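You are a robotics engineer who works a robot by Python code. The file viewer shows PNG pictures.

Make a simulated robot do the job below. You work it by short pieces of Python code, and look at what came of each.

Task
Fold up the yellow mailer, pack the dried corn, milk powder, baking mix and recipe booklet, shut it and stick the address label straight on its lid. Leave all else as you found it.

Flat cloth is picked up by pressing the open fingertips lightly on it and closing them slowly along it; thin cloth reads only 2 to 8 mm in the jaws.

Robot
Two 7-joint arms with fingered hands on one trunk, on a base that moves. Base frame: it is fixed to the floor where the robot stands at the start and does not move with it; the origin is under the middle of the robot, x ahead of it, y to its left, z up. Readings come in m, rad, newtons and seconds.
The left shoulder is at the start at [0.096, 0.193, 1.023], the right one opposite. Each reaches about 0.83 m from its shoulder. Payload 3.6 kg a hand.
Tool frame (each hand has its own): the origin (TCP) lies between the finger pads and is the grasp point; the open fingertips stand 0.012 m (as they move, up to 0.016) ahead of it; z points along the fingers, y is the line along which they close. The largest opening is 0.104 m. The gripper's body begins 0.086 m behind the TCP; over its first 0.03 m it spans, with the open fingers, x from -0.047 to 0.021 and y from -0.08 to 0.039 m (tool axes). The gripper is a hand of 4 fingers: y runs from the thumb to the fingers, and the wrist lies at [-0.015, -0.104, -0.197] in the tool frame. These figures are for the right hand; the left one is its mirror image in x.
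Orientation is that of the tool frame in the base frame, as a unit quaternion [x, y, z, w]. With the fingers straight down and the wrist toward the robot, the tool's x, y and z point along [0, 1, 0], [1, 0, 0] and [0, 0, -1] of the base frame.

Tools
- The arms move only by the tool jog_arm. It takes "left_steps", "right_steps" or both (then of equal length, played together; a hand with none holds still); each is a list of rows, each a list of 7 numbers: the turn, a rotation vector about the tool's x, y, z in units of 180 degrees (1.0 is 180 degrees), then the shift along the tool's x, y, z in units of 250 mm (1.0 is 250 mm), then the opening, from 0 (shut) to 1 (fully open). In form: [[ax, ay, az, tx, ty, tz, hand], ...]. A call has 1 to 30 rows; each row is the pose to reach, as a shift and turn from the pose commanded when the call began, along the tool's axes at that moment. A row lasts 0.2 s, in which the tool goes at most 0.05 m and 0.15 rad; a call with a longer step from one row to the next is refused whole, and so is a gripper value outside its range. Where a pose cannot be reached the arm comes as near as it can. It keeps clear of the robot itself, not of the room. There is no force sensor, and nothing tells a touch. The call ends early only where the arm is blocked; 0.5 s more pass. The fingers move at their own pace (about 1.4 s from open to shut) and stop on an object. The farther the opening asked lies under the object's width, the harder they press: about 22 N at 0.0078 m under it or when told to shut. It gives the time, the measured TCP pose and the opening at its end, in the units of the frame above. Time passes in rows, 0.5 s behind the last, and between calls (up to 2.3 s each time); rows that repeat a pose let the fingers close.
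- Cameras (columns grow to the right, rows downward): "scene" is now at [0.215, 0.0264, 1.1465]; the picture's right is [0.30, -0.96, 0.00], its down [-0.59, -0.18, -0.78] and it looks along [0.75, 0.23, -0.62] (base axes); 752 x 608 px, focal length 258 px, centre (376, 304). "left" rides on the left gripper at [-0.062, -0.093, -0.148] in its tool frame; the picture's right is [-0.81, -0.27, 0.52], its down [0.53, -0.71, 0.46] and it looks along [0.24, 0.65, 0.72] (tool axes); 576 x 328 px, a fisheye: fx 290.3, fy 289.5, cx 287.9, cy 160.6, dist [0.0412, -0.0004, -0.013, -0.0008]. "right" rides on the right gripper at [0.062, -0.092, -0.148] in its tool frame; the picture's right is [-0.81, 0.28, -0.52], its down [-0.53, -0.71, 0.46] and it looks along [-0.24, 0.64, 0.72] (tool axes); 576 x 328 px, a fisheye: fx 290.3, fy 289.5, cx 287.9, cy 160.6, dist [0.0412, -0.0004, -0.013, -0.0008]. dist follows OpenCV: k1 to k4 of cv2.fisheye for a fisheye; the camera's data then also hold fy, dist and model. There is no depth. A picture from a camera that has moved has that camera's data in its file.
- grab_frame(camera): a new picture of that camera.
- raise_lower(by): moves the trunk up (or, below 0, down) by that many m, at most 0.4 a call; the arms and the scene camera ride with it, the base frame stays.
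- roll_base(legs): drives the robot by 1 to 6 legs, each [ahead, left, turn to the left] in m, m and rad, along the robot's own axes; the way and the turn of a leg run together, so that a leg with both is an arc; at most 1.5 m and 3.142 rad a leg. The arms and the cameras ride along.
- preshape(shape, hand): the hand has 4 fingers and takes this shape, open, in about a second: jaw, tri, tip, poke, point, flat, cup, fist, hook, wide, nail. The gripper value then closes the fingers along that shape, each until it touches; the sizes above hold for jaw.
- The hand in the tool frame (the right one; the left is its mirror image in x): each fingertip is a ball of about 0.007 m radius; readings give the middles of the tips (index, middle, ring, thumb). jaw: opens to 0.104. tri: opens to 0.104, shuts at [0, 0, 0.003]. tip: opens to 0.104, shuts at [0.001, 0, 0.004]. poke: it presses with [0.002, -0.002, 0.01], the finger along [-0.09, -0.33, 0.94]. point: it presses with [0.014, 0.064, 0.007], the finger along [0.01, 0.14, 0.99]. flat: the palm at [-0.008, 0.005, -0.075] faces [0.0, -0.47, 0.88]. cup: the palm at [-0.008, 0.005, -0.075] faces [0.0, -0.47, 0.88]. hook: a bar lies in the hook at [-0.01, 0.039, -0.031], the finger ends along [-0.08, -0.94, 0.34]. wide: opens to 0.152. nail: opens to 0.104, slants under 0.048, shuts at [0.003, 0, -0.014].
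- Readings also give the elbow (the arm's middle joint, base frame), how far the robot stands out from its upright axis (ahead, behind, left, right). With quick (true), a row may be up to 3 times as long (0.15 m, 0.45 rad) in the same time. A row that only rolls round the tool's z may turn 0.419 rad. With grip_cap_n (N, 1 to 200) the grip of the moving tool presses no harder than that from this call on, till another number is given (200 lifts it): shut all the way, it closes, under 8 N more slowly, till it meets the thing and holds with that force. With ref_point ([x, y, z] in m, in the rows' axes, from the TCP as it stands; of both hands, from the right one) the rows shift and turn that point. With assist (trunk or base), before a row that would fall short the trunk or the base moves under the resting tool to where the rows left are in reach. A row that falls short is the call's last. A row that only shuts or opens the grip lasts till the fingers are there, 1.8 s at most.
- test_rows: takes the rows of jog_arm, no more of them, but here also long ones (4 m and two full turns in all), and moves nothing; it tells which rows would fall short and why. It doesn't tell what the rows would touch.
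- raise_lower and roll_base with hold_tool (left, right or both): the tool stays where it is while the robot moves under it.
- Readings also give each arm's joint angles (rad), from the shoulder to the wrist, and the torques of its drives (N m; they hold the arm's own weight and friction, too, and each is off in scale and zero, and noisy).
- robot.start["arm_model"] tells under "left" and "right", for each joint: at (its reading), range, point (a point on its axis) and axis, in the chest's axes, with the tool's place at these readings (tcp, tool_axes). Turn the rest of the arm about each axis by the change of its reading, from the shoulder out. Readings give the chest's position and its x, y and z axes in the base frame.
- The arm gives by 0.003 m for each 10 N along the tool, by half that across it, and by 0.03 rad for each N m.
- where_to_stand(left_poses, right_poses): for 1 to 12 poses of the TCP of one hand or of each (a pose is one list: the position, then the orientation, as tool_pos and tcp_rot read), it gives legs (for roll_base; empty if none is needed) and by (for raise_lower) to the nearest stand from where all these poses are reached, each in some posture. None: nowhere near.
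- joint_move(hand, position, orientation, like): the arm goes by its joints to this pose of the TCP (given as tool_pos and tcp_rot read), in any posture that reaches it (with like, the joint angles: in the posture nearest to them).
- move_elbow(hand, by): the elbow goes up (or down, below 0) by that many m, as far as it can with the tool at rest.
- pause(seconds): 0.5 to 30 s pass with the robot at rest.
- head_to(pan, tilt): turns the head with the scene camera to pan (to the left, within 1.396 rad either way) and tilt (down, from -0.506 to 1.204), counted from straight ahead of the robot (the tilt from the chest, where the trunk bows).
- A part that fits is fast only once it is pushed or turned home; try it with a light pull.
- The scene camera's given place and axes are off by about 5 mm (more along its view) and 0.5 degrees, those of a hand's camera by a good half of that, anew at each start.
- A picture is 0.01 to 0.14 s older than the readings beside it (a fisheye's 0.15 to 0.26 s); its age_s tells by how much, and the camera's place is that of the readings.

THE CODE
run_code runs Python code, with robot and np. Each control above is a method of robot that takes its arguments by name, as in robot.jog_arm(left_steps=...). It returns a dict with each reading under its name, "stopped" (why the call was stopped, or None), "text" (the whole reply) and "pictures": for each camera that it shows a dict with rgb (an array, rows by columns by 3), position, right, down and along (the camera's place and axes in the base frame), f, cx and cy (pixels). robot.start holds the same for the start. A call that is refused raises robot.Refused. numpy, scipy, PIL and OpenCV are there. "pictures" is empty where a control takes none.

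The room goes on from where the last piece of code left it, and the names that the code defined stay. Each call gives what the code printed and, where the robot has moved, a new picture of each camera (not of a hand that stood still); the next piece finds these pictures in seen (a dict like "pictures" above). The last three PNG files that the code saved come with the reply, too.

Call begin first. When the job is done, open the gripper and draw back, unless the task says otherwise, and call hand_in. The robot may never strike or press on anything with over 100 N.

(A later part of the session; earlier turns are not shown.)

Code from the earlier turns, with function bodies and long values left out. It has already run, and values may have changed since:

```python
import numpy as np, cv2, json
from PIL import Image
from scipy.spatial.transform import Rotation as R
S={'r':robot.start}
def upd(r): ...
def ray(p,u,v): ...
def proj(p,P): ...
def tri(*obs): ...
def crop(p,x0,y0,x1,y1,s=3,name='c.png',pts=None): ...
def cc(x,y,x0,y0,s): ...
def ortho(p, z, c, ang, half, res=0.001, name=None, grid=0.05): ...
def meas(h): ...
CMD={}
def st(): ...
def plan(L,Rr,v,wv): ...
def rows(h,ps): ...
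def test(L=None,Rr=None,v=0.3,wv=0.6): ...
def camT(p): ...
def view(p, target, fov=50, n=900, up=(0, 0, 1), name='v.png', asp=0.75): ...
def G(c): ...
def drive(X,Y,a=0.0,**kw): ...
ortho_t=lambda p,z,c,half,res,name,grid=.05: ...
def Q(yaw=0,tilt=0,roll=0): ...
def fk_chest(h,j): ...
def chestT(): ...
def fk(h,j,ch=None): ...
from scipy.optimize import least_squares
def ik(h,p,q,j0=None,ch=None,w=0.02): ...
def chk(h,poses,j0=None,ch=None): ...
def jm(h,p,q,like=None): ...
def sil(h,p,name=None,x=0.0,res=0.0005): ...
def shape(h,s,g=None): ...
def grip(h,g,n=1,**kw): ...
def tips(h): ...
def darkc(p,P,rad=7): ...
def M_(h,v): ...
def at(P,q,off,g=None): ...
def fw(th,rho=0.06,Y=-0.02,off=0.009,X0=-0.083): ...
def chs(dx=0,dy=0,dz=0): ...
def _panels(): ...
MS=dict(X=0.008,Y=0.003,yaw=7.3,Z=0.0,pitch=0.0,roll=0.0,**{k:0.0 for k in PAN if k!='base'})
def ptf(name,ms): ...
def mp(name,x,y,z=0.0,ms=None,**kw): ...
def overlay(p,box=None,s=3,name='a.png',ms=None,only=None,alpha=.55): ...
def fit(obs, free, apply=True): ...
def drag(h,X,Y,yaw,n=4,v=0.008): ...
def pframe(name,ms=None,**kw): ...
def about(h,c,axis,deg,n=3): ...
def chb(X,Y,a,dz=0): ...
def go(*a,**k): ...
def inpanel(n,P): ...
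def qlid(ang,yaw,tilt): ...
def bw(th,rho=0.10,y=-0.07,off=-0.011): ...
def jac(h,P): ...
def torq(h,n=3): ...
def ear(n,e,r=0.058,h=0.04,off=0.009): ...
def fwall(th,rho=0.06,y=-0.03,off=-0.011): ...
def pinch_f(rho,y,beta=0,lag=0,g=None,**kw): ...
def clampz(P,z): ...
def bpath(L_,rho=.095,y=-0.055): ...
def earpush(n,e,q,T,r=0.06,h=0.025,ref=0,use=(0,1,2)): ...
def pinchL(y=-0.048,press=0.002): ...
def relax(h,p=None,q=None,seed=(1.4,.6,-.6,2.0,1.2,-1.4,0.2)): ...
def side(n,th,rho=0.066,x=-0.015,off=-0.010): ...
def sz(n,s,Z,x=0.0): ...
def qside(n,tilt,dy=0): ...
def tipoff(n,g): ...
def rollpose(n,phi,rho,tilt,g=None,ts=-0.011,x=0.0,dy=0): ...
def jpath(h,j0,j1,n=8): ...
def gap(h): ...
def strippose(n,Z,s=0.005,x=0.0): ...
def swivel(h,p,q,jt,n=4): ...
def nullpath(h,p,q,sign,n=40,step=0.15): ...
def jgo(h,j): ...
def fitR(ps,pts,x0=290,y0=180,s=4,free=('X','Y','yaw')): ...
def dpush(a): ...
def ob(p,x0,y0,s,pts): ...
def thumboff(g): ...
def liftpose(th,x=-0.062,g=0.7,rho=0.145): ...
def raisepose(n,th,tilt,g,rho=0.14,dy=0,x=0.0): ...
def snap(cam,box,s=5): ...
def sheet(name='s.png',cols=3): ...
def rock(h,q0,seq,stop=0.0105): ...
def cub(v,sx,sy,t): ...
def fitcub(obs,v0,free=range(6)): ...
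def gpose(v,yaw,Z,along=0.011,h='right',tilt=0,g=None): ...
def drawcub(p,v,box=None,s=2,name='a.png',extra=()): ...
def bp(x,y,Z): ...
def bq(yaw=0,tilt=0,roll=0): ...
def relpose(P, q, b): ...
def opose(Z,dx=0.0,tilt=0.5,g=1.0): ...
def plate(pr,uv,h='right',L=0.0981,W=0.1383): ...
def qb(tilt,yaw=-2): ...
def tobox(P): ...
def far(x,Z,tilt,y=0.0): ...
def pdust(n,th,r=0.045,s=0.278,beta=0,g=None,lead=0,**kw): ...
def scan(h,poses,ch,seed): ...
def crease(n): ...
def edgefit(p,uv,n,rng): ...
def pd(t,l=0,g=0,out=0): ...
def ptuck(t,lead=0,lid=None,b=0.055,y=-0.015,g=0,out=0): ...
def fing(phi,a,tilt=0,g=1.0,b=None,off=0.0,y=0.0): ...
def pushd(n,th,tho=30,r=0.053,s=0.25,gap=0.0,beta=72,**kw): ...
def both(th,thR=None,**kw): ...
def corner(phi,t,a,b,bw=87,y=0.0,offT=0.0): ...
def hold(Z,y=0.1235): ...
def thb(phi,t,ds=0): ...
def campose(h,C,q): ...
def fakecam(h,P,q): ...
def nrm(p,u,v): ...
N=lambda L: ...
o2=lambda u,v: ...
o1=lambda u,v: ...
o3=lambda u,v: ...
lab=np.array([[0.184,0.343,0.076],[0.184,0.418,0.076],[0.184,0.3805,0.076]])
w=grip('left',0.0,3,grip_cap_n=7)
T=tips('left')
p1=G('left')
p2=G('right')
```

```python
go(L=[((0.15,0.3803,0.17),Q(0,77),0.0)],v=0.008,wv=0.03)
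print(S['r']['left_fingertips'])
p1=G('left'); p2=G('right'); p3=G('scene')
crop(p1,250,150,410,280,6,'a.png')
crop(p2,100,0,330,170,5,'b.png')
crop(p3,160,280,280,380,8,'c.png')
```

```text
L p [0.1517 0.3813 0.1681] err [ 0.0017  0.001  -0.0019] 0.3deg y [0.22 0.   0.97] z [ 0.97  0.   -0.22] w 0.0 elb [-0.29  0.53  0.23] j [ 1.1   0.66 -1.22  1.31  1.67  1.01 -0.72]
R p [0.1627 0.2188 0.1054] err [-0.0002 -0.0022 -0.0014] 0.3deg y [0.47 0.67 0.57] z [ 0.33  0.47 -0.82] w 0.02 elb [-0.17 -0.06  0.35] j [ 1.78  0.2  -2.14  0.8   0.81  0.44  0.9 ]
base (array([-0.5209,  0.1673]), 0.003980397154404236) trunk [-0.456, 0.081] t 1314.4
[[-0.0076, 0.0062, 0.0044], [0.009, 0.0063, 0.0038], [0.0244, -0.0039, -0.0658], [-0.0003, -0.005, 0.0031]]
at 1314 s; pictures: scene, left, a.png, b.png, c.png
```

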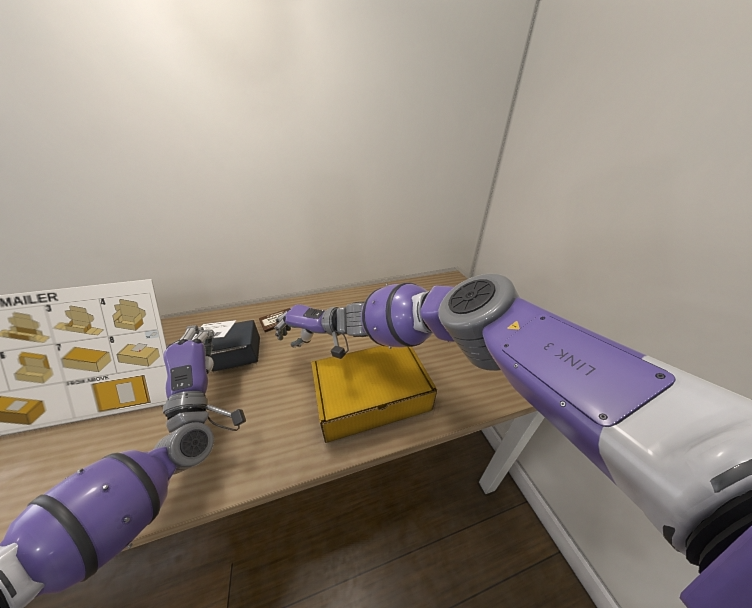

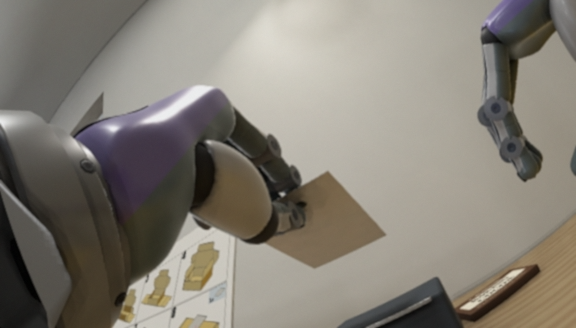

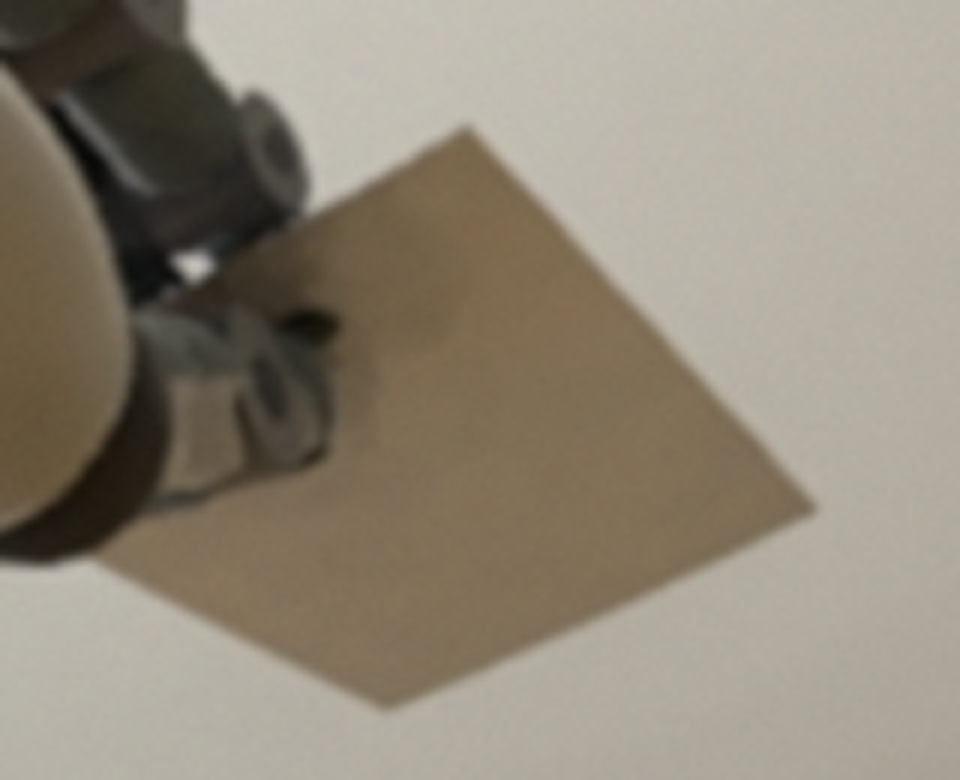

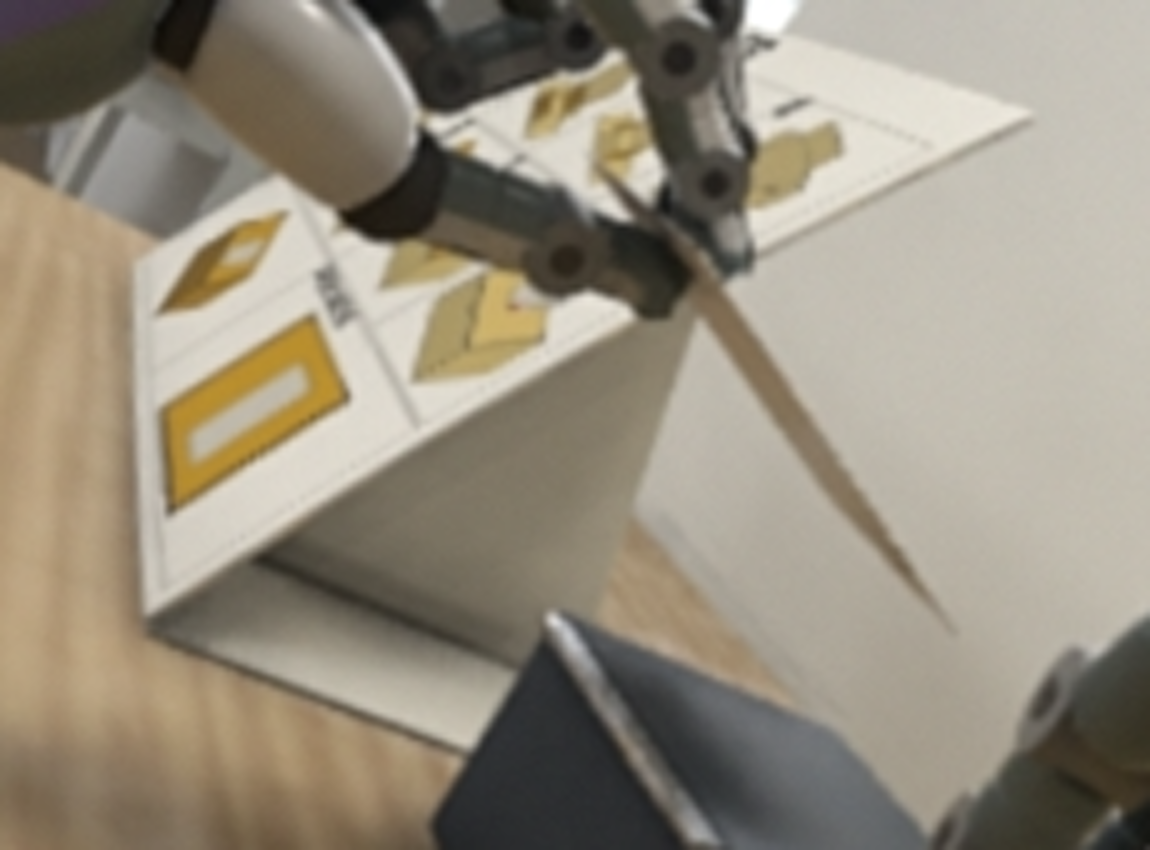

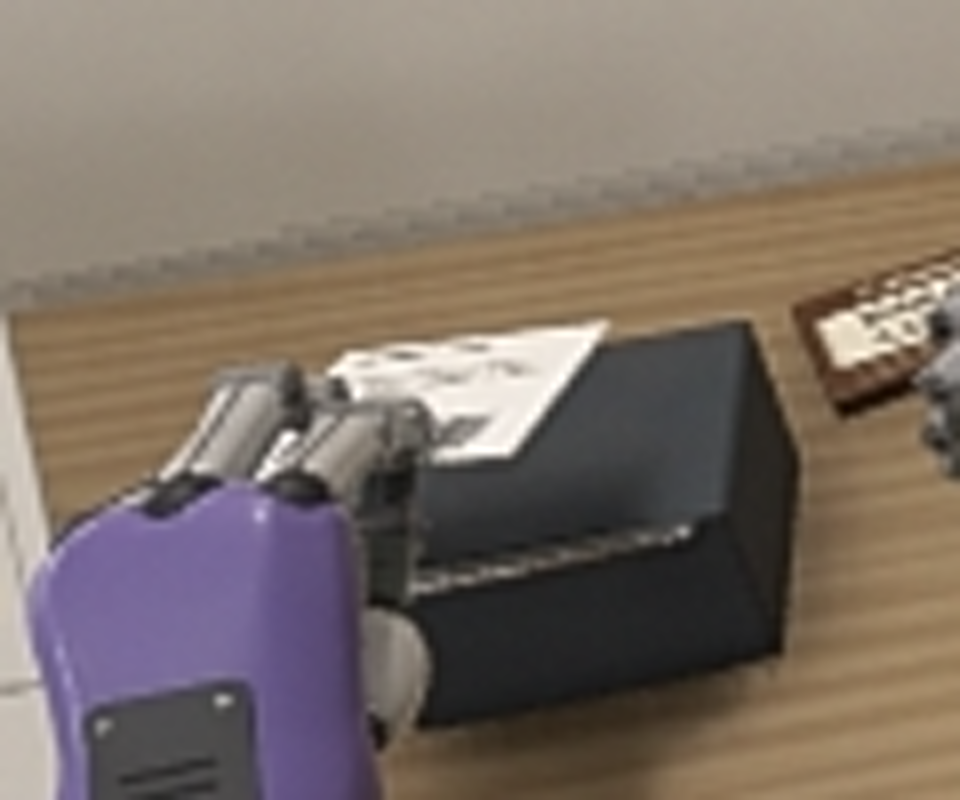

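```python
LL,LW=0.1143,0.0762
def labC(v,P,q):
    C=np.array([[-LW/2,0,-LL/2],[-LW/2,0,LL/2],[LW/2,0,LL/2],[LW/2,0,-LL/2]])  # FR,BR,BL,FL
    return P+q.apply(v[:3]+R.from_rotvec(v[3:]).apply(C))
def labfit(obs,edges=(),v0=None,h='left',wp=0.0):
    P,q=meas(h)
    def f(v):
        X=labC(v,P,q); r=[]
        for p,u,w,i in obs: r+=list(proj(p,X[i][None])[0]-[u,w])
        for p,u,w,i,j in edges:
            o,d=ray(p,u,w); n=np.cross(X[i]-o,X[j]-o); r.append(290*d@n/np.linalg.norm(n))
        n=R.from_rotvec(v[3:]).apply([0,1,0]); r.append(wp*1000*n@(v[:3]-[0,0.0007,0.0035]))
        return np.array(r)
    s=least_squares(f,[0,0,0.04,0,0,0] if v0 is None else v0,x_scale=[.001]*3+[.01]*3)
    print('centre',s.x[:3].round(4),'rot',np.degrees(s.x[3:]).round(1),'res',s.fun.round(1)); print(labC(s.x,P,q).round(4))
    return s.x
a1=lambda u,v:(p1,*cc(u,v,250,150,6)); a2=lambda u,v:(p2,*cc(u,v,100,0,5)); a3=lambda u,v:(p3,*cc(u,v,160,280,8))
ob1=[(*a1(469,122),0),(*a1(821,509),1),(*a1(388,714),2)]; ed=[(*a1(110,565),2,3),(*a1(312,215),0,3),(*a1(230,266),0,3)]
vL=labfit(ob1,ed,wp=1)
vL=labfit(ob1+[(*a2(960,636),1),(*a2(600,166),3),(*a3(612,320),1),(*a3(514,457),0)],ed,wp=1)
```

```text
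centre [-0.0011 -0.0008  0.039 ] rot [ 5.  -1.5  4.7] res [ 0.7  0.6  1.7 -0.2 -0.9 -0.8  2.3  0.  -0.9  1.7]
[[0.1336 0.3435 0.1735]
 [0.2423 0.3415 0.1383]
 [0.2455 0.4174 0.1438]
 [0.1368 0.4194 0.179 ]]
centre [-0.0006  0.0007  0.0448] rot [ 6.3 -1.9  3.6] res [ 1.3  1.2  2.6  0.4  2.   0.7  2.1 -1.  -3.7 -7.3 -1.  -0.8 -2.1 -1.6  1.6  1.5  0.9  4.5]
[[0.1399 0.3444 0.1756]
 [0.2478 0.3415 0.1379]
 [0.2512 0.4176 0.1419]
 [0.1433 0.4204 0.1796]]
at 1314 s; pictures: none, as the robot has not moved
```

```python
go(Rr=[((0.1,0.08,0.2),Q(35,35),0.2),((0.04,-0.06,0.2),Q(25,30),0.2)],v=0.025)
upd(robot.pause(seconds=2))
p1b=G('left'); print(S['r']['left_fingertips'])
crop(p1b,250,150,410,280,6,'a.png')
```

```text
L p [0.1519 0.3813 0.1682] err [ 0.0019  0.001  -0.0018] 0.3deg y [0.22 0.   0.98] z [ 0.98  0.   -0.22] w 0.0 elb [-0.29  0.53  0.23] j [ 1.1   0.66 -1.22  1.31  1.67  1.01 -0.71]
R p [ 0.0416 -0.061   0.1987] err [ 0.0016 -0.001  -0.0013] 0.3deg y [0.78 0.36 0.5 ] z [ 0.46  0.21 -0.86] w 0.02 elb [-0.36 -0.31  0.36] j [ 1.27  1.26 -1.13  1.96  0.62 -0.36  0.75]
base (array([-0.5209,  0.1673]), 0.003980397154404236) trunk [-0.456, 0.081] t 1317.9
[[-0.0076, 0.0062, 0.0044], [0.0086, 0.007, 0.0032], [0.0244, -0.0039, -0.0658], [-0.0003, -0.005, 0.0031]]
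at 1320 s; pictures: scene, right, a.png
```

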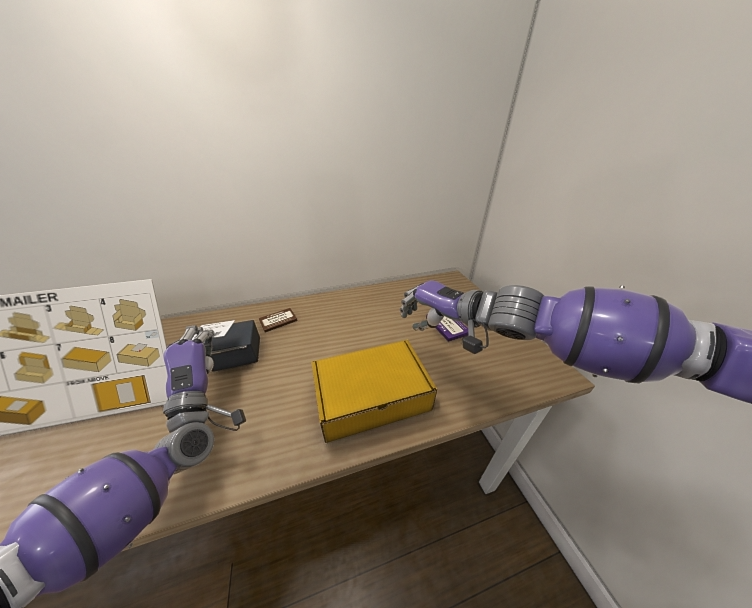

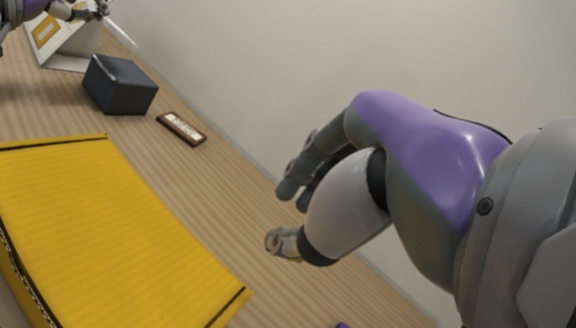

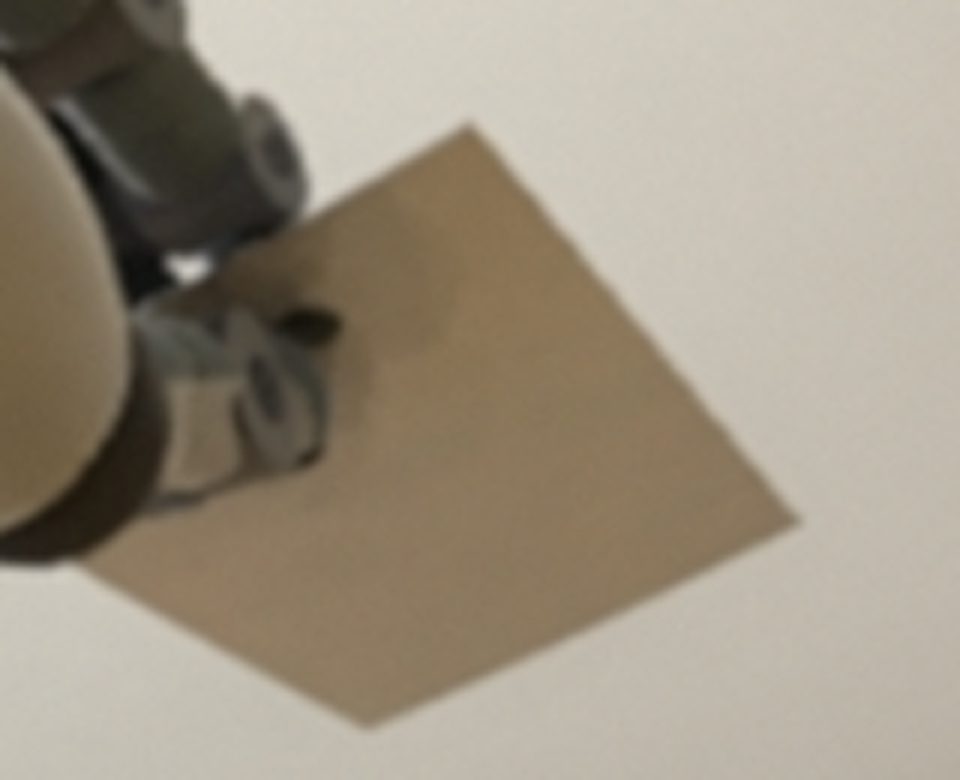

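```python
jl=S['r']['left_joint angles']; jr=S['r']['right_joint angles']
for bx,by in [(-0.6,0.0),(-0.58,0.03),(-0.56,-0.02)]:
    ch=chb(bx,by,0); print('base',bx,by)
    chk('left',[(np.array([-0.03,0.1,0.18]),Q(0,77)),(np.array([-0.03,0.023,0.116]),Q(0,77)),(np.array([-0.07,0.023,0.11]),Q(0,65))],jl,ch)
    chk('right',[(np.array([0.06,-0.03,0.16]),Q(60,25)),(np.array([0.065,0.023,0.095]),Q(60,25)),(np.array([0.065,0.023,0.095]),Q(75,30))],jr,ch)
print(S['r']['stands out'])
```

```text
base -0.6 0.0
l [-0.03  0.1   0.18] e 0.0000 0.0 j [ 0.93  0.6  -1.25  1.73  1.74  1.2  -1.17] marg 0.78 elb [-0.4   0.35  0.2 ] wr [-0.25  0.12  0.12]
l [-0.03   0.023  0.116] e 0.0000 0.0 j [ 0.92  0.32 -1.33  1.38  1.62  1.28 -1.08] marg 0.72 elb [-0.39  0.27  0.17] wr [-0.25  0.04  0.06]
l [-0.07   0.023  0.11 ] e 0.0000 0.0 j [ 0.85  0.42 -1.31  1.69  1.86  1.25 -1.35] marg 0.76 elb [-0.41  0.3   0.16] wr [-0.29  0.04  0.1 ]
r [ 0.06 -0.03  0.16] e 0.0001 0.0 j [ 1.37  0.39 -0.8   1.07  1.59 -0.87 -0.87] marg 0.79 elb [-0.29 -0.29  0.28] wr [-0.02 -0.19  0.29]
r [0.065 0.023 0.095] e 0.0000 0.0 j [ 1.34  0.21 -0.81  0.84  1.6  -0.77 -1.05] marg 0.61 elb [-0.28 -0.23  0.26] wr [-0.01 -0.14  0.23]
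r [0.065 0.023 0.095] e 0.0057 1.7 j [ 1.53  0.01 -0.61  0.2   1.82 -1.1  -1.69] marg 0.16 elb [-0.25 -0.18  0.32] wr [ 0.02 -0.16  0.22]
base -0.58 0.03
l [-0.03  0.1   0.18] e 0.0000 0.0 j [ 0.9   0.55 -1.26  1.76  1.72  1.24 -1.25] marg 0.75 elb [-0.38  0.36  0.18] wr [-0.25  0.12  0.12]
l [-0.03   0.023  0.116] e 0.0000 0.0 j [ 0.89  0.26 -1.34  1.39  1.61  1.31 -1.14] marg 0.66 elb [-0.37  0.28  0.16] wr [-0.25  0.04  0.06]
l [-0.07   0.023  0.11 ] e 0.0000 0.0 j [ 0.82  0.34 -1.33  1.69  1.82  1.29 -1.4 ] marg 0.72 elb [-0.39  0.3   0.15] wr [-0.29  0.04  0.1 ]
r [ 0.06 -0.03  0.16] e 0.0001 0.0 j [ 1.32  0.5  -0.8   1.21  1.63 -0.87 -0.84] marg 0.90 elb [-0.29 -0.29  0.27] wr [-0.02 -0.19  0.29]
r [0.065 0.023 0.095] e 0.0000 0.0 j [ 1.27  0.34 -0.83  1.03  1.61 -0.76 -0.97] marg 0.74 elb [-0.28 -0.24  0.25] wr [-0.01 -0.14  0.23]
r [0.065 0.023 0.095] e 0.0001 0.0 j [ 1.4   0.16 -0.66  0.52  1.84 -1.12 -1.55] marg 0.48 elb [-0.25 -0.19  0.28] wr [ 0.03 -0.16  0.21]
base -0.56 -0.02
l [-0.03  0.1   0.18] e 0.0000 0.0 j [ 0.86  0.71 -1.26  1.87  1.71  1.26 -1.19] marg 0.64 elb [-0.38  0.36  0.2 ] wr [-0.25  0.12  0.12]
l [-0.03   0.023  0.116] e 0.0000 0.0 j [ 0.85  0.42 -1.34  1.55  1.6   1.32 -1.13] marg 0.68 elb [-0.37  0.28  0.16] wr [-0.25  0.04  0.06]
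l [-0.07   0.023  0.11 ] e 0.0000 0.0 j [ 0.78  0.51 -1.34  1.83  1.81  1.3  -1.37] marg 0.69 elb [-0.39  0.3   0.16] wr [-0.29  0.04  0.1 ]
r [ 0.06 -0.03  0.16] e 0.0001 0.0 j [ 1.34  0.5  -0.94  1.34  1.55 -0.74 -0.65] marg 0.91 elb [-0.26 -0.34  0.27] wr [-0.02 -0.19  0.29]
r [0.065 0.023 0.095] e 0.0000 0.0 j [ 1.29  0.33 -0.98  1.14  1.53 -0.64 -0.77] marg 0.73 elb [-0.26 -0.29  0.25] wr [-0.01 -0.14  0.23]
r [0.065 0.023 0.095] e 0.0000 0.0 j [ 1.32  0.18 -0.77  0.77  1.83 -0.98 -1.38] marg 0.58 elb [-0.24 -0.25  0.26] wr [ 0.03 -0.16  0.21]
[0.689, 0.26, 0.436, 0.552]
at 1320 s; pictures: none, as the robot has not moved
```

```python
go(L=[((0.06,0.38,0.2),Q(0,77),0.0)],Rr=[((0.09,0.07,0.19),Q(45,28),0.0)],v=0.012,wv=0.06)
print(S['r']['stands out'])
drive(-0.58,0.02,0.0)
CMD['left']=(CMD['left'][0],CMD['left'][1],0.0); CMD['right']=(CMD['right'][0],CMD['right'][1],0.0)
p1=G('left'); crop(p1,250,150,410,280,6,'a.png')
```

```text
L p [0.061  0.3794 0.2009] err [ 0.001  -0.0006  0.0009] 0.1deg y [0.22 0.   0.97] z [ 0.97  0.   -0.22] w 0.0 elb [-0.35  0.59  0.25] j [ 0.95  0.88 -1.2   1.78  1.77  1.13 -0.96]
R p [0.0901 0.0713 0.191 ] err [0.0001 0.0013 0.001 ] 0.2deg y [0.62 0.62 0.47] z [ 0.34  0.33 -0.88] w 0.0001 elb [-0.25 -0.25  0.38] j [ 1.73  0.89 -1.6   1.64  1.44 -0.24 -0.04]
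base (array([-0.5209,  0.1673]), 0.003980397154404236) trunk [-0.456, 0.081] t 1322.8
[0.654, 0.26, 0.491, 0.484]
L p [0.0006 0.2338 0.1997] err [0. 0. 0.] 0.0deg y [0.22 0.   0.98] z [ 0.98  0.   -0.22] w 0.0 elb [-0.4   0.44  0.25] j [ 0.95  0.88 -1.2   1.78  1.77  1.13 -0.95]
R p [ 0.0312 -0.0757  0.1905] err [0. 0. 0.] 0.0deg y [0.62 0.62 0.47] z [ 0.33  0.33 -0.88] w 0.0001 elb [-0.31 -0.39  0.37] j [ 1.73  0.89 -1.6   1.64  1.44 -0.24 -0.04]
base (array([-0.5781,  0.0216]), 0.002980397154404235) trunk [-0.456, 0.081] t 1325.2
at 1325 s; pictures: scene, right, left, a.png
```

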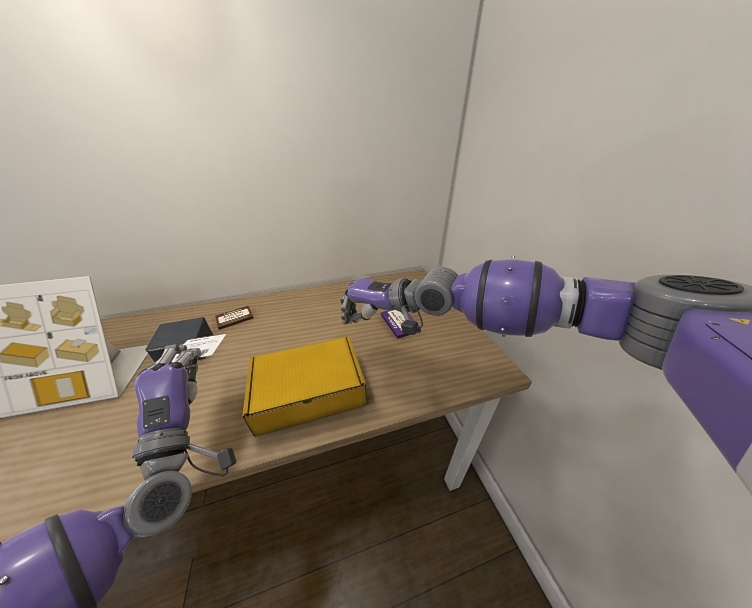

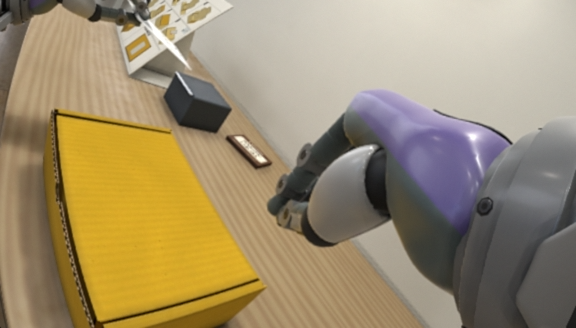

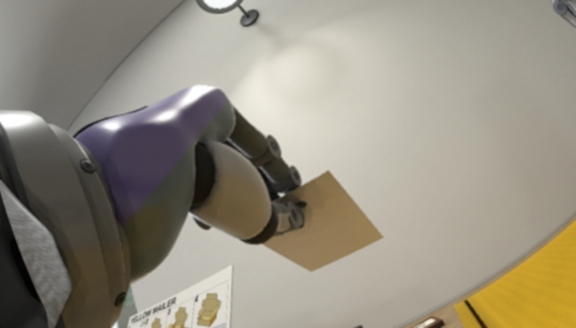

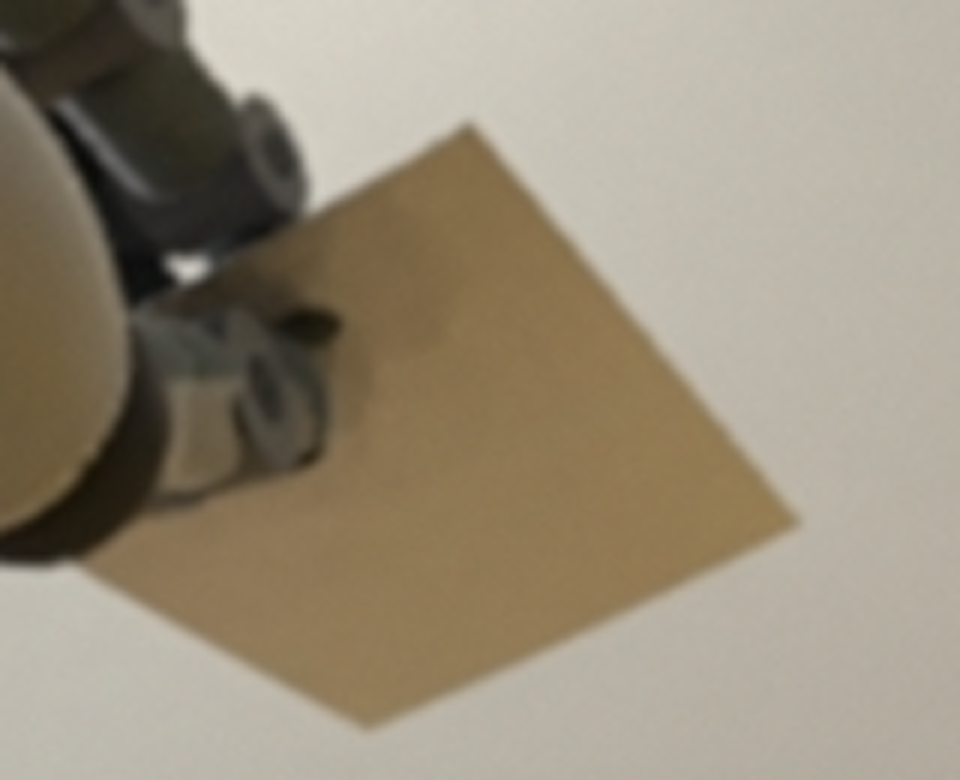

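```python
p2=G('right'); p3=G('scene')
def boxortho(p,name,z=0.085,res=0.0003,half=(0.11,0.15),tgt=True):
    im=ortho(p,z,(MS['X'],MS['Y']),np.radians(MS['yaw']),half,res,None,0).copy()
    px=lambda x,y:(int(round((half[1]-y)/res)),int(round((half[0]-x)/res)))
    for x in (-0.083,0.083):
        for y in (-0.127,0.127): cv2.drawMarker(im,px(x,y),(255,0,0),cv2.MARKER_CROSS,14,1)
    if tgt:
        for x in (-LL/2,LL/2):
            for y in (-LW/2,LW/2): cv2.drawMarker(im,px(TX+x,TY+y),(0,0,255),cv2.MARKER_CROSS,14,1)
    Image.fromarray(im).save(name); return im
TX,TY=0.001,-0.020
i2=boxortho(p2,'a.png'); i3=boxortho(p3,'b.png')
```

```text
at 1325 s; pictures: a.png, b.png
```

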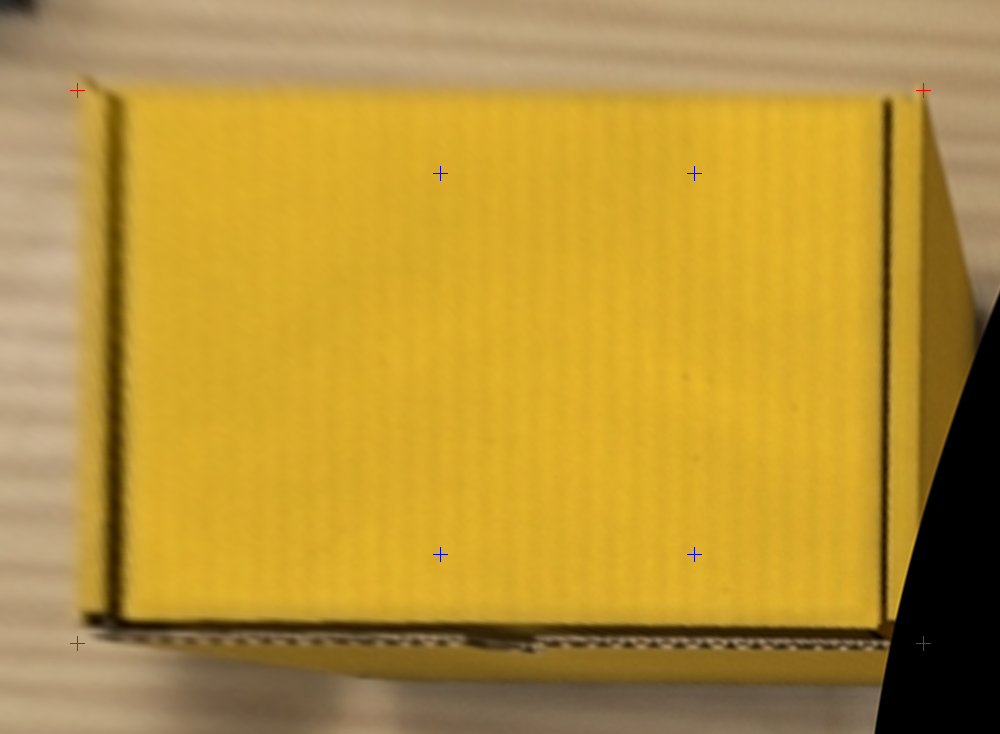

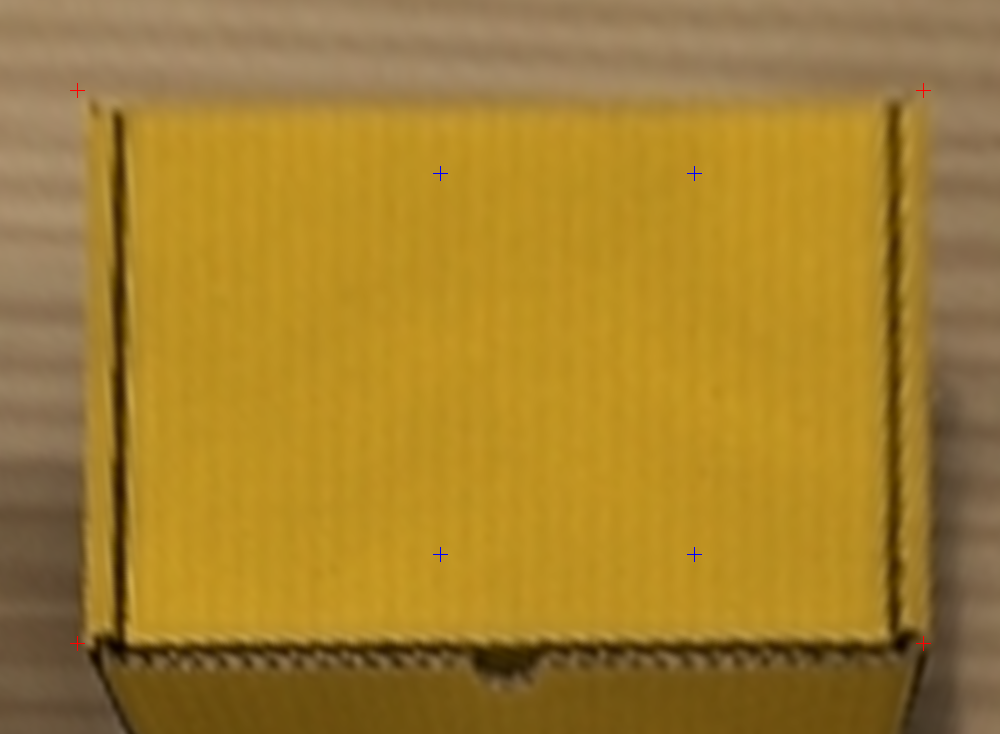

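```python
MS['X']-=0.0015; MS['Y']-=0.0007; MS['yaw']=0.2
p1=G('left'); a1=lambda u,v:(p1,*cc(u,v,250,150,6))
vL=labfit([(*a1(471,119),0),(*a1(803,522),1),(*a1(369,732),2)],[(*a1(90,572),2,3),(*a1(312,215),0,3),(*a1(230,265),0,3)],wp=1)
vL[2]=0.042
def labpose(h,slope,dx=0,dy=0,dyaw=0,droll=0,v=None):
    v=vL if v is None else v
    ql=bq(dyaw,90-slope,droll)           # label frame (same axes as tool)
    rear=bp(TX+LL/2+dx,TY+dy,0.0845+h)
    c=rear-ql.apply([0,0,LL/2])
    q=ql*R.from_rotvec(v[3:]).inv()
    return (c-q.apply(v[:3]),q,0.0)
H1=labpose(0.025,18); print(H1[0],H1[1].apply([0,0,1]),labpose(0,18)[0])
go(L=[(np.array([-0.03,0.12,0.19]),H1[1],0.0),(H1[0]+[0,0,0.02],H1[1],0),H1],v=0.012,wv=0.04)
p1=G('left'); p2=G('right'); p3=G('scene')
crop(p1,250,150,410,280,6,'a.png')
crop(p2,0,60,300,328,4,'b.png')
crop(p3,230,320,390,450,7,'c.png')
```

```text
centre [ 0.0013 -0.0014  0.0405] rot [5.7 0.5 3. ] res [ 0.8  0.6  1.5 -0.3 -0.7 -0.7  2.1 -0.1 -0.8  1.5]
[[-0.0145  0.1963  0.2055]
 [ 0.0939  0.198   0.1692]
 [ 0.0941  0.2741  0.1731]
 [-0.0143  0.2724  0.2094]]
[-0.0246  0.0213  0.1376] [ 0.9771 -0.0025 -0.2129] [-0.0246  0.0213  0.1126]
L p [-0.0235  0.02    0.1375] err [ 0.0011 -0.0014 -0.0001] 0.1deg y [0.21 0.05 0.98] z [ 0.98 -0.   -0.21] w 0.0 elb [-0.37  0.27  0.16] j [ 0.91  0.28 -1.32  1.44  1.63  1.31 -1.14]
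R p [ 0.0311 -0.076   0.1906] err [-0.0001 -0.0003  0.0001] 0.0deg y [0.62 0.62 0.47] z [ 0.33  0.33 -0.88] w 0.0001 elb [-0.31 -0.39  0.37] j [ 1.73  0.89 -1.59  1.65  1.44 -0.24 -0.04]
base (array([-0.5781,  0.0215]), 0.002980397154404235) trunk [-0.456, 0.081] t 1329.7
at 1330 s; pictures: scene, left, a.png, b.png, c.png
```

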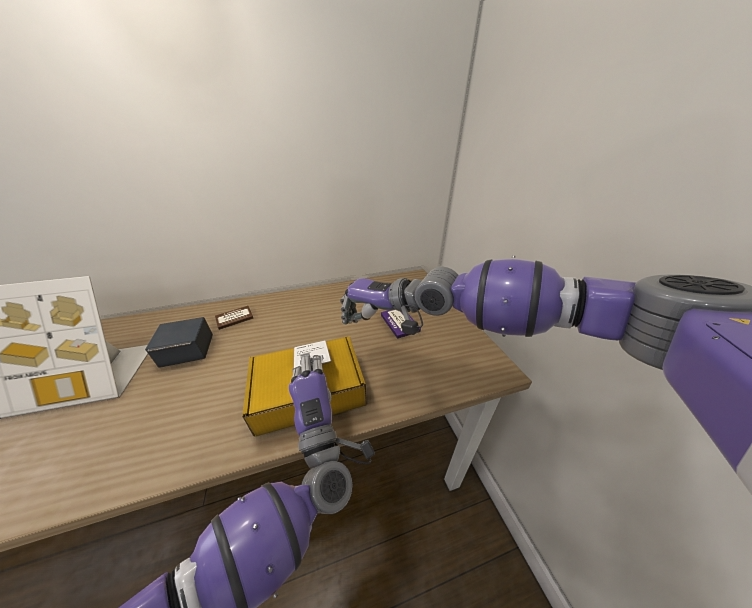

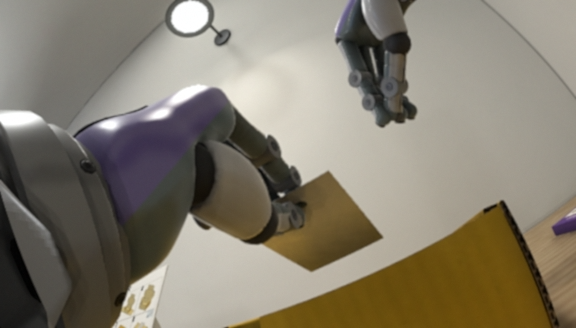

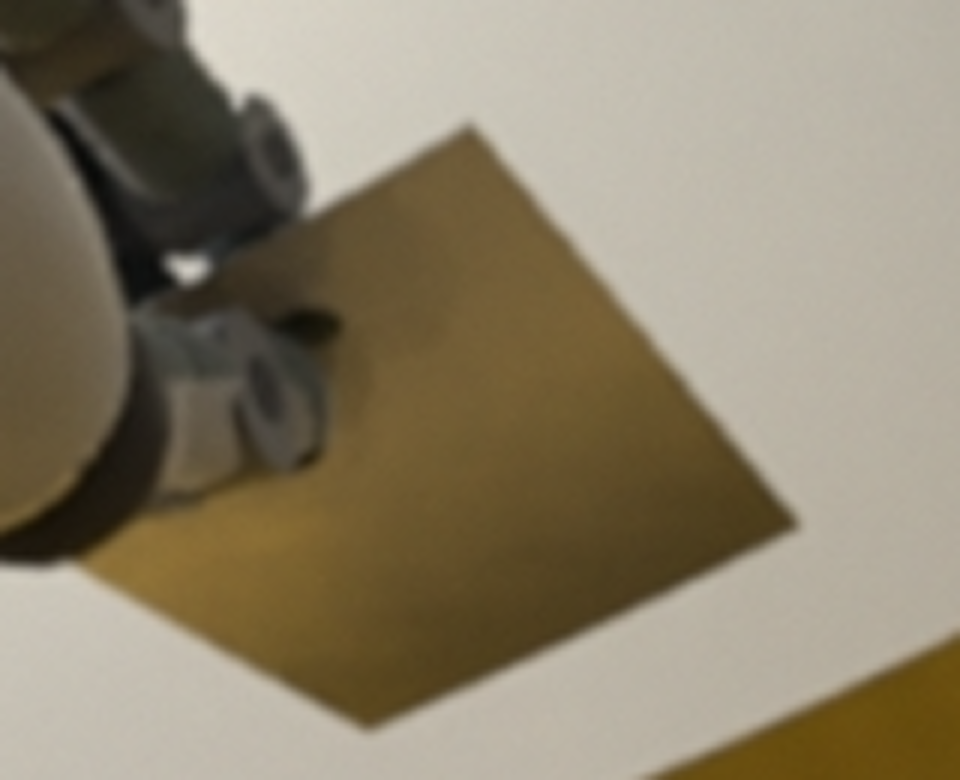

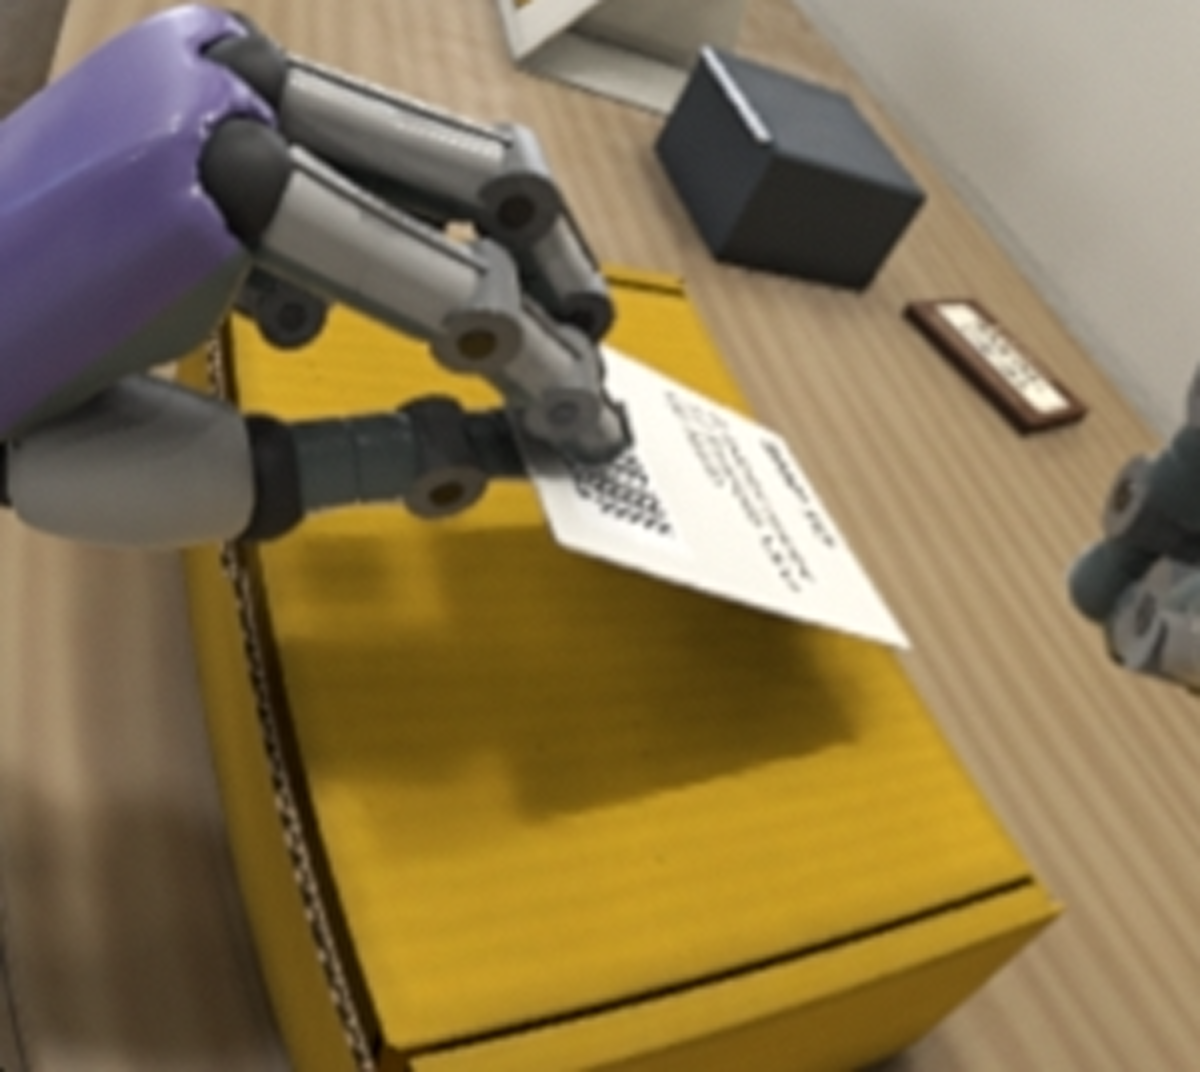

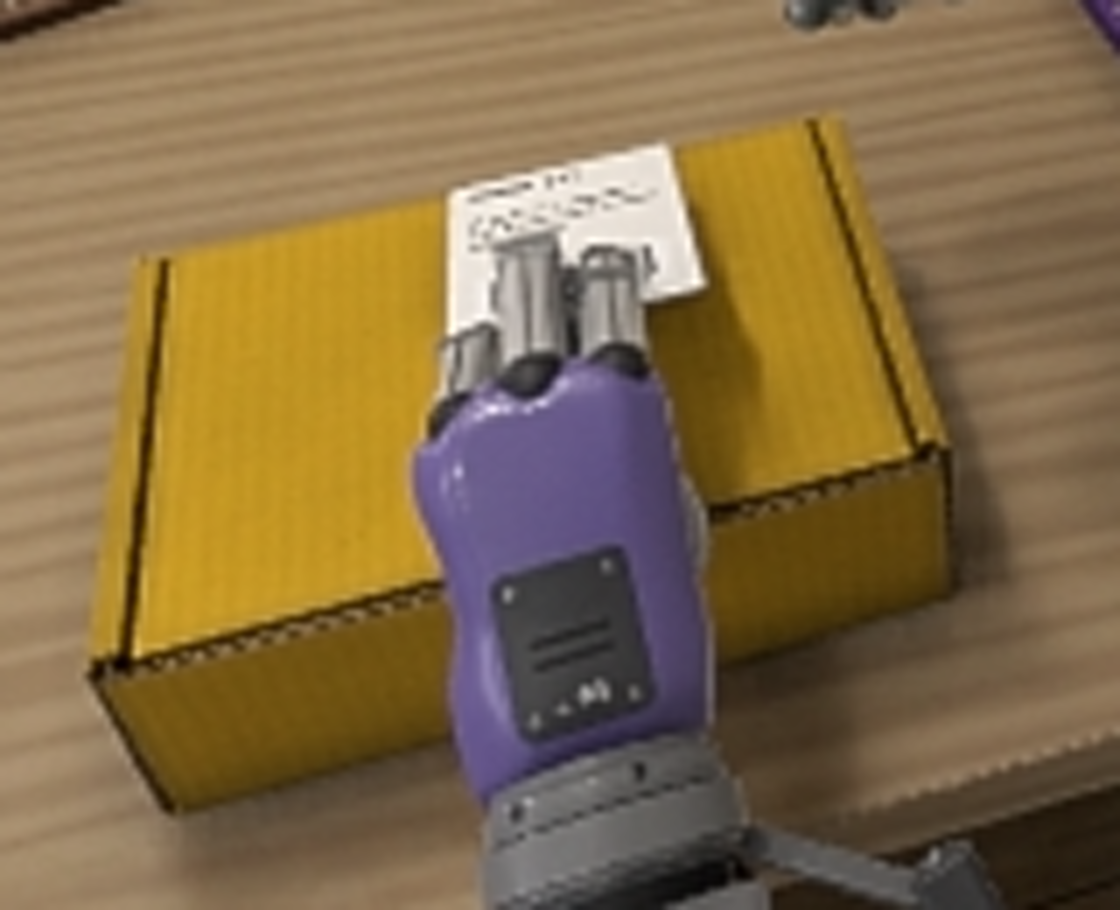

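```python
a1=lambda u,v:(p1,*cc(u,v,250,150,6)); a2=lambda u,v:(p2,*cc(u,v,0,60,4)); a3=lambda u,v:(p3,*cc(u,v,230,320,7))
O={'FR':[a1(471,121),a2(560,545),a3(707,288)],'BR':[a1(801,523),a2(911,650),a3(668,142)],'BL':[a1(369,733),a2(783,437),a3(450,189)]}
for n,o in O.items():
    X,r=tri(*o); X2,r2=tri(*o[:2]); X3,r3=tri(*o[1:]); print(n,tobox(X).round(4),r,'| L+R',tobox(X2).round(4),r2,'| R+S',tobox(X3).round(4),r3)
print('model',[tobox(x).round(4) for x in labC(vL,*meas('left'))])
v2=labfit([(*o,i) for i,n in enumerate(('FR','BR','BL')) for o in O[n]],wp=1)
print([tobox(x).round(4) for x in labC(v2,*meas('left'))])
for n,o in dict(boxBR=[a2(1062,908),a3(843,116)],boxBL=[a2(683,277),a3(142,256)],gapBR=[a2(1034,880),a3(813,122)],lidFR=[a2(388,1046),a3(914,447)]).items():
    X,r=tri(*o); print(n,tobox(X).round(4),r)
```

```text
FR [-0.0462 -0.0606  0.1462] [0.002, 0.0026, 0.0031] | L+R [-0.0436 -0.0587  0.1469] [0.0008, 0.0008] | R+S [-0.0469 -0.0622  0.1473] [0.0026, 0.0026]
BR [ 0.0595 -0.0601  0.1096] [0.002, 0.0016, 0.0021] | L+R [ 0.0624 -0.0586  0.1094] [0.0009, 0.0009] | R+S [ 0.0576 -0.0618  0.1115] [0.0014, 0.0014]
BL [0.0605 0.0154 0.1084] [0.0012, 0.0023, 0.0021] | L+R [0.0641 0.0176 0.1084] [0.0005, 0.0005] | R+S [0.0601 0.0145 0.109 ] [0.0021, 0.0021]
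model [array([-0.0495, -0.0595,  0.1447]), array([ 0.0592, -0.0594,  0.1095]), array([0.0592, 0.0168, 0.1095]), array([-0.0495,  0.0167,  0.1448])]
centre [ 0.0018 -0.0008  0.046 ] rot [6.4 0.6 1.4] res [ 1.6  0.5 -2.4  0.  -2.  -1.2  1.4 -0.2  0.7 -0.8 -1.4 -1.3  0.6  0.9 -1.5  0.2 -1.2 -0.9  3.2]
[[-0.0323 -0.0167  0.1461]
 [ 0.076  -0.0162  0.1095]
 [ 0.0749  0.0599  0.1075]
 [-0.0333  0.0594  0.1442]]
[array([-0.0448, -0.059 ,  0.1461]), array([ 0.0635, -0.0589,  0.1095]), array([0.0627, 0.0173, 0.1075]), array([-0.0456,  0.0172,  0.1442])]
boxBR [ 0.0727 -0.1281  0.0928] [0.0015, 0.0015]
boxBL [0.0835 0.1233 0.0854] [0.0019, 0.0019]
gapBR [ 0.0774 -0.1172  0.0874] [0.0006, 0.0006]
lidFR [-0.0796 -0.116   0.0893] [0.0016, 0.0016]
at 1330 s; pictures: none, as the robot has not moved
```

```python
shape('right','poke'); print(S['r']['right_fingertips'],S['r']['right_width'])
POKE=np.array([0.002,-0.002,0.01])
qp=bq(68,22)
def poke(x,y,Z,q=None): return at(bp(x,y,Z),qp if q is None else q,POKE,1.0)
H2=labpose(0.008,18,dx=-0.002)
test(L=[H2],Rr=[poke(0.05,-0.04,0.15)])
chk('right',[poke(0.05,-0.04,0.15),poke(0.048,-0.02,0.088)])
go(L=[H2],Rr=[poke(0.05,-0.04,0.15)],v=0.01,wv=0.06)
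p1=G('left'); p2=G('right'); p3=G('scene')
crop(p2,0,60,340,328,3,'b.png')
crop(p3,230,320,390,450,7,'c.png')
```

```text
[[0.0025, 0.0053, 0.0045], [-0.0086, -0.0043, -0.0428], [-0.0254, -0.008, -0.049], [0.0108, -0.0003, -0.038]] 0.0001
every row is in reach
left fingertips at the last pose, as now bent (base frame): [[0.683, -0.005, 0.927], [0.671, 0.007, 0.927], [0.609, -0.028, 0.93], [0.675, -0.002, 0.916]]
right fingertips at the last pose, as now bent (base frame): [[0.75, 0.047, 0.959], [0.769, 0.027, 0.998], [0.786, 0.027, 1.003], [0.748, 0.025, 0.996]]
r [0.064 0.    0.16 ] e 0.0001 0.0 j [ 1.57  0.45 -1.19  1.01  2.   -0.83 -1.03] marg 0.85 elb [-0.25 -0.28  0.32] wr [ 0.01 -0.16  0.3 ]
r [0.062 0.02  0.098] e 0.0000 0.0 j [ 1.48  0.34 -1.17  0.87  2.01 -0.79 -1.18] marg 0.75 elb [-0.25 -0.25  0.29] wr [ 0.01 -0.14  0.24]
L p [-0.0265  0.02    0.1219] err [ 0.     -0.0013  0.0013] 0.2deg y [0.21 0.05 0.98] z [ 0.98 -0.   -0.21] w 0.0 elb [-0.37  0.27  0.16] j [ 0.9   0.26 -1.32  1.39  1.6   1.32 -1.09]
R p [ 0.062  -0.0003  0.1592] err [-0.0016 -0.0004 -0.0008] 0.4deg y [0.35 0.86 0.38] z [ 0.14  0.35 -0.93] w 0.0001 elb [-0.25 -0.29  0.33] j [ 1.61  0.47 -1.29  1.02  2.09 -0.79 -1.06]
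base (array([-0.5781,  0.0215]), 0.002980397154404235) trunk [-0.456, 0.081] t 1333.6
at 1334 s; pictures: scene, right, left, b.png, c.png
```

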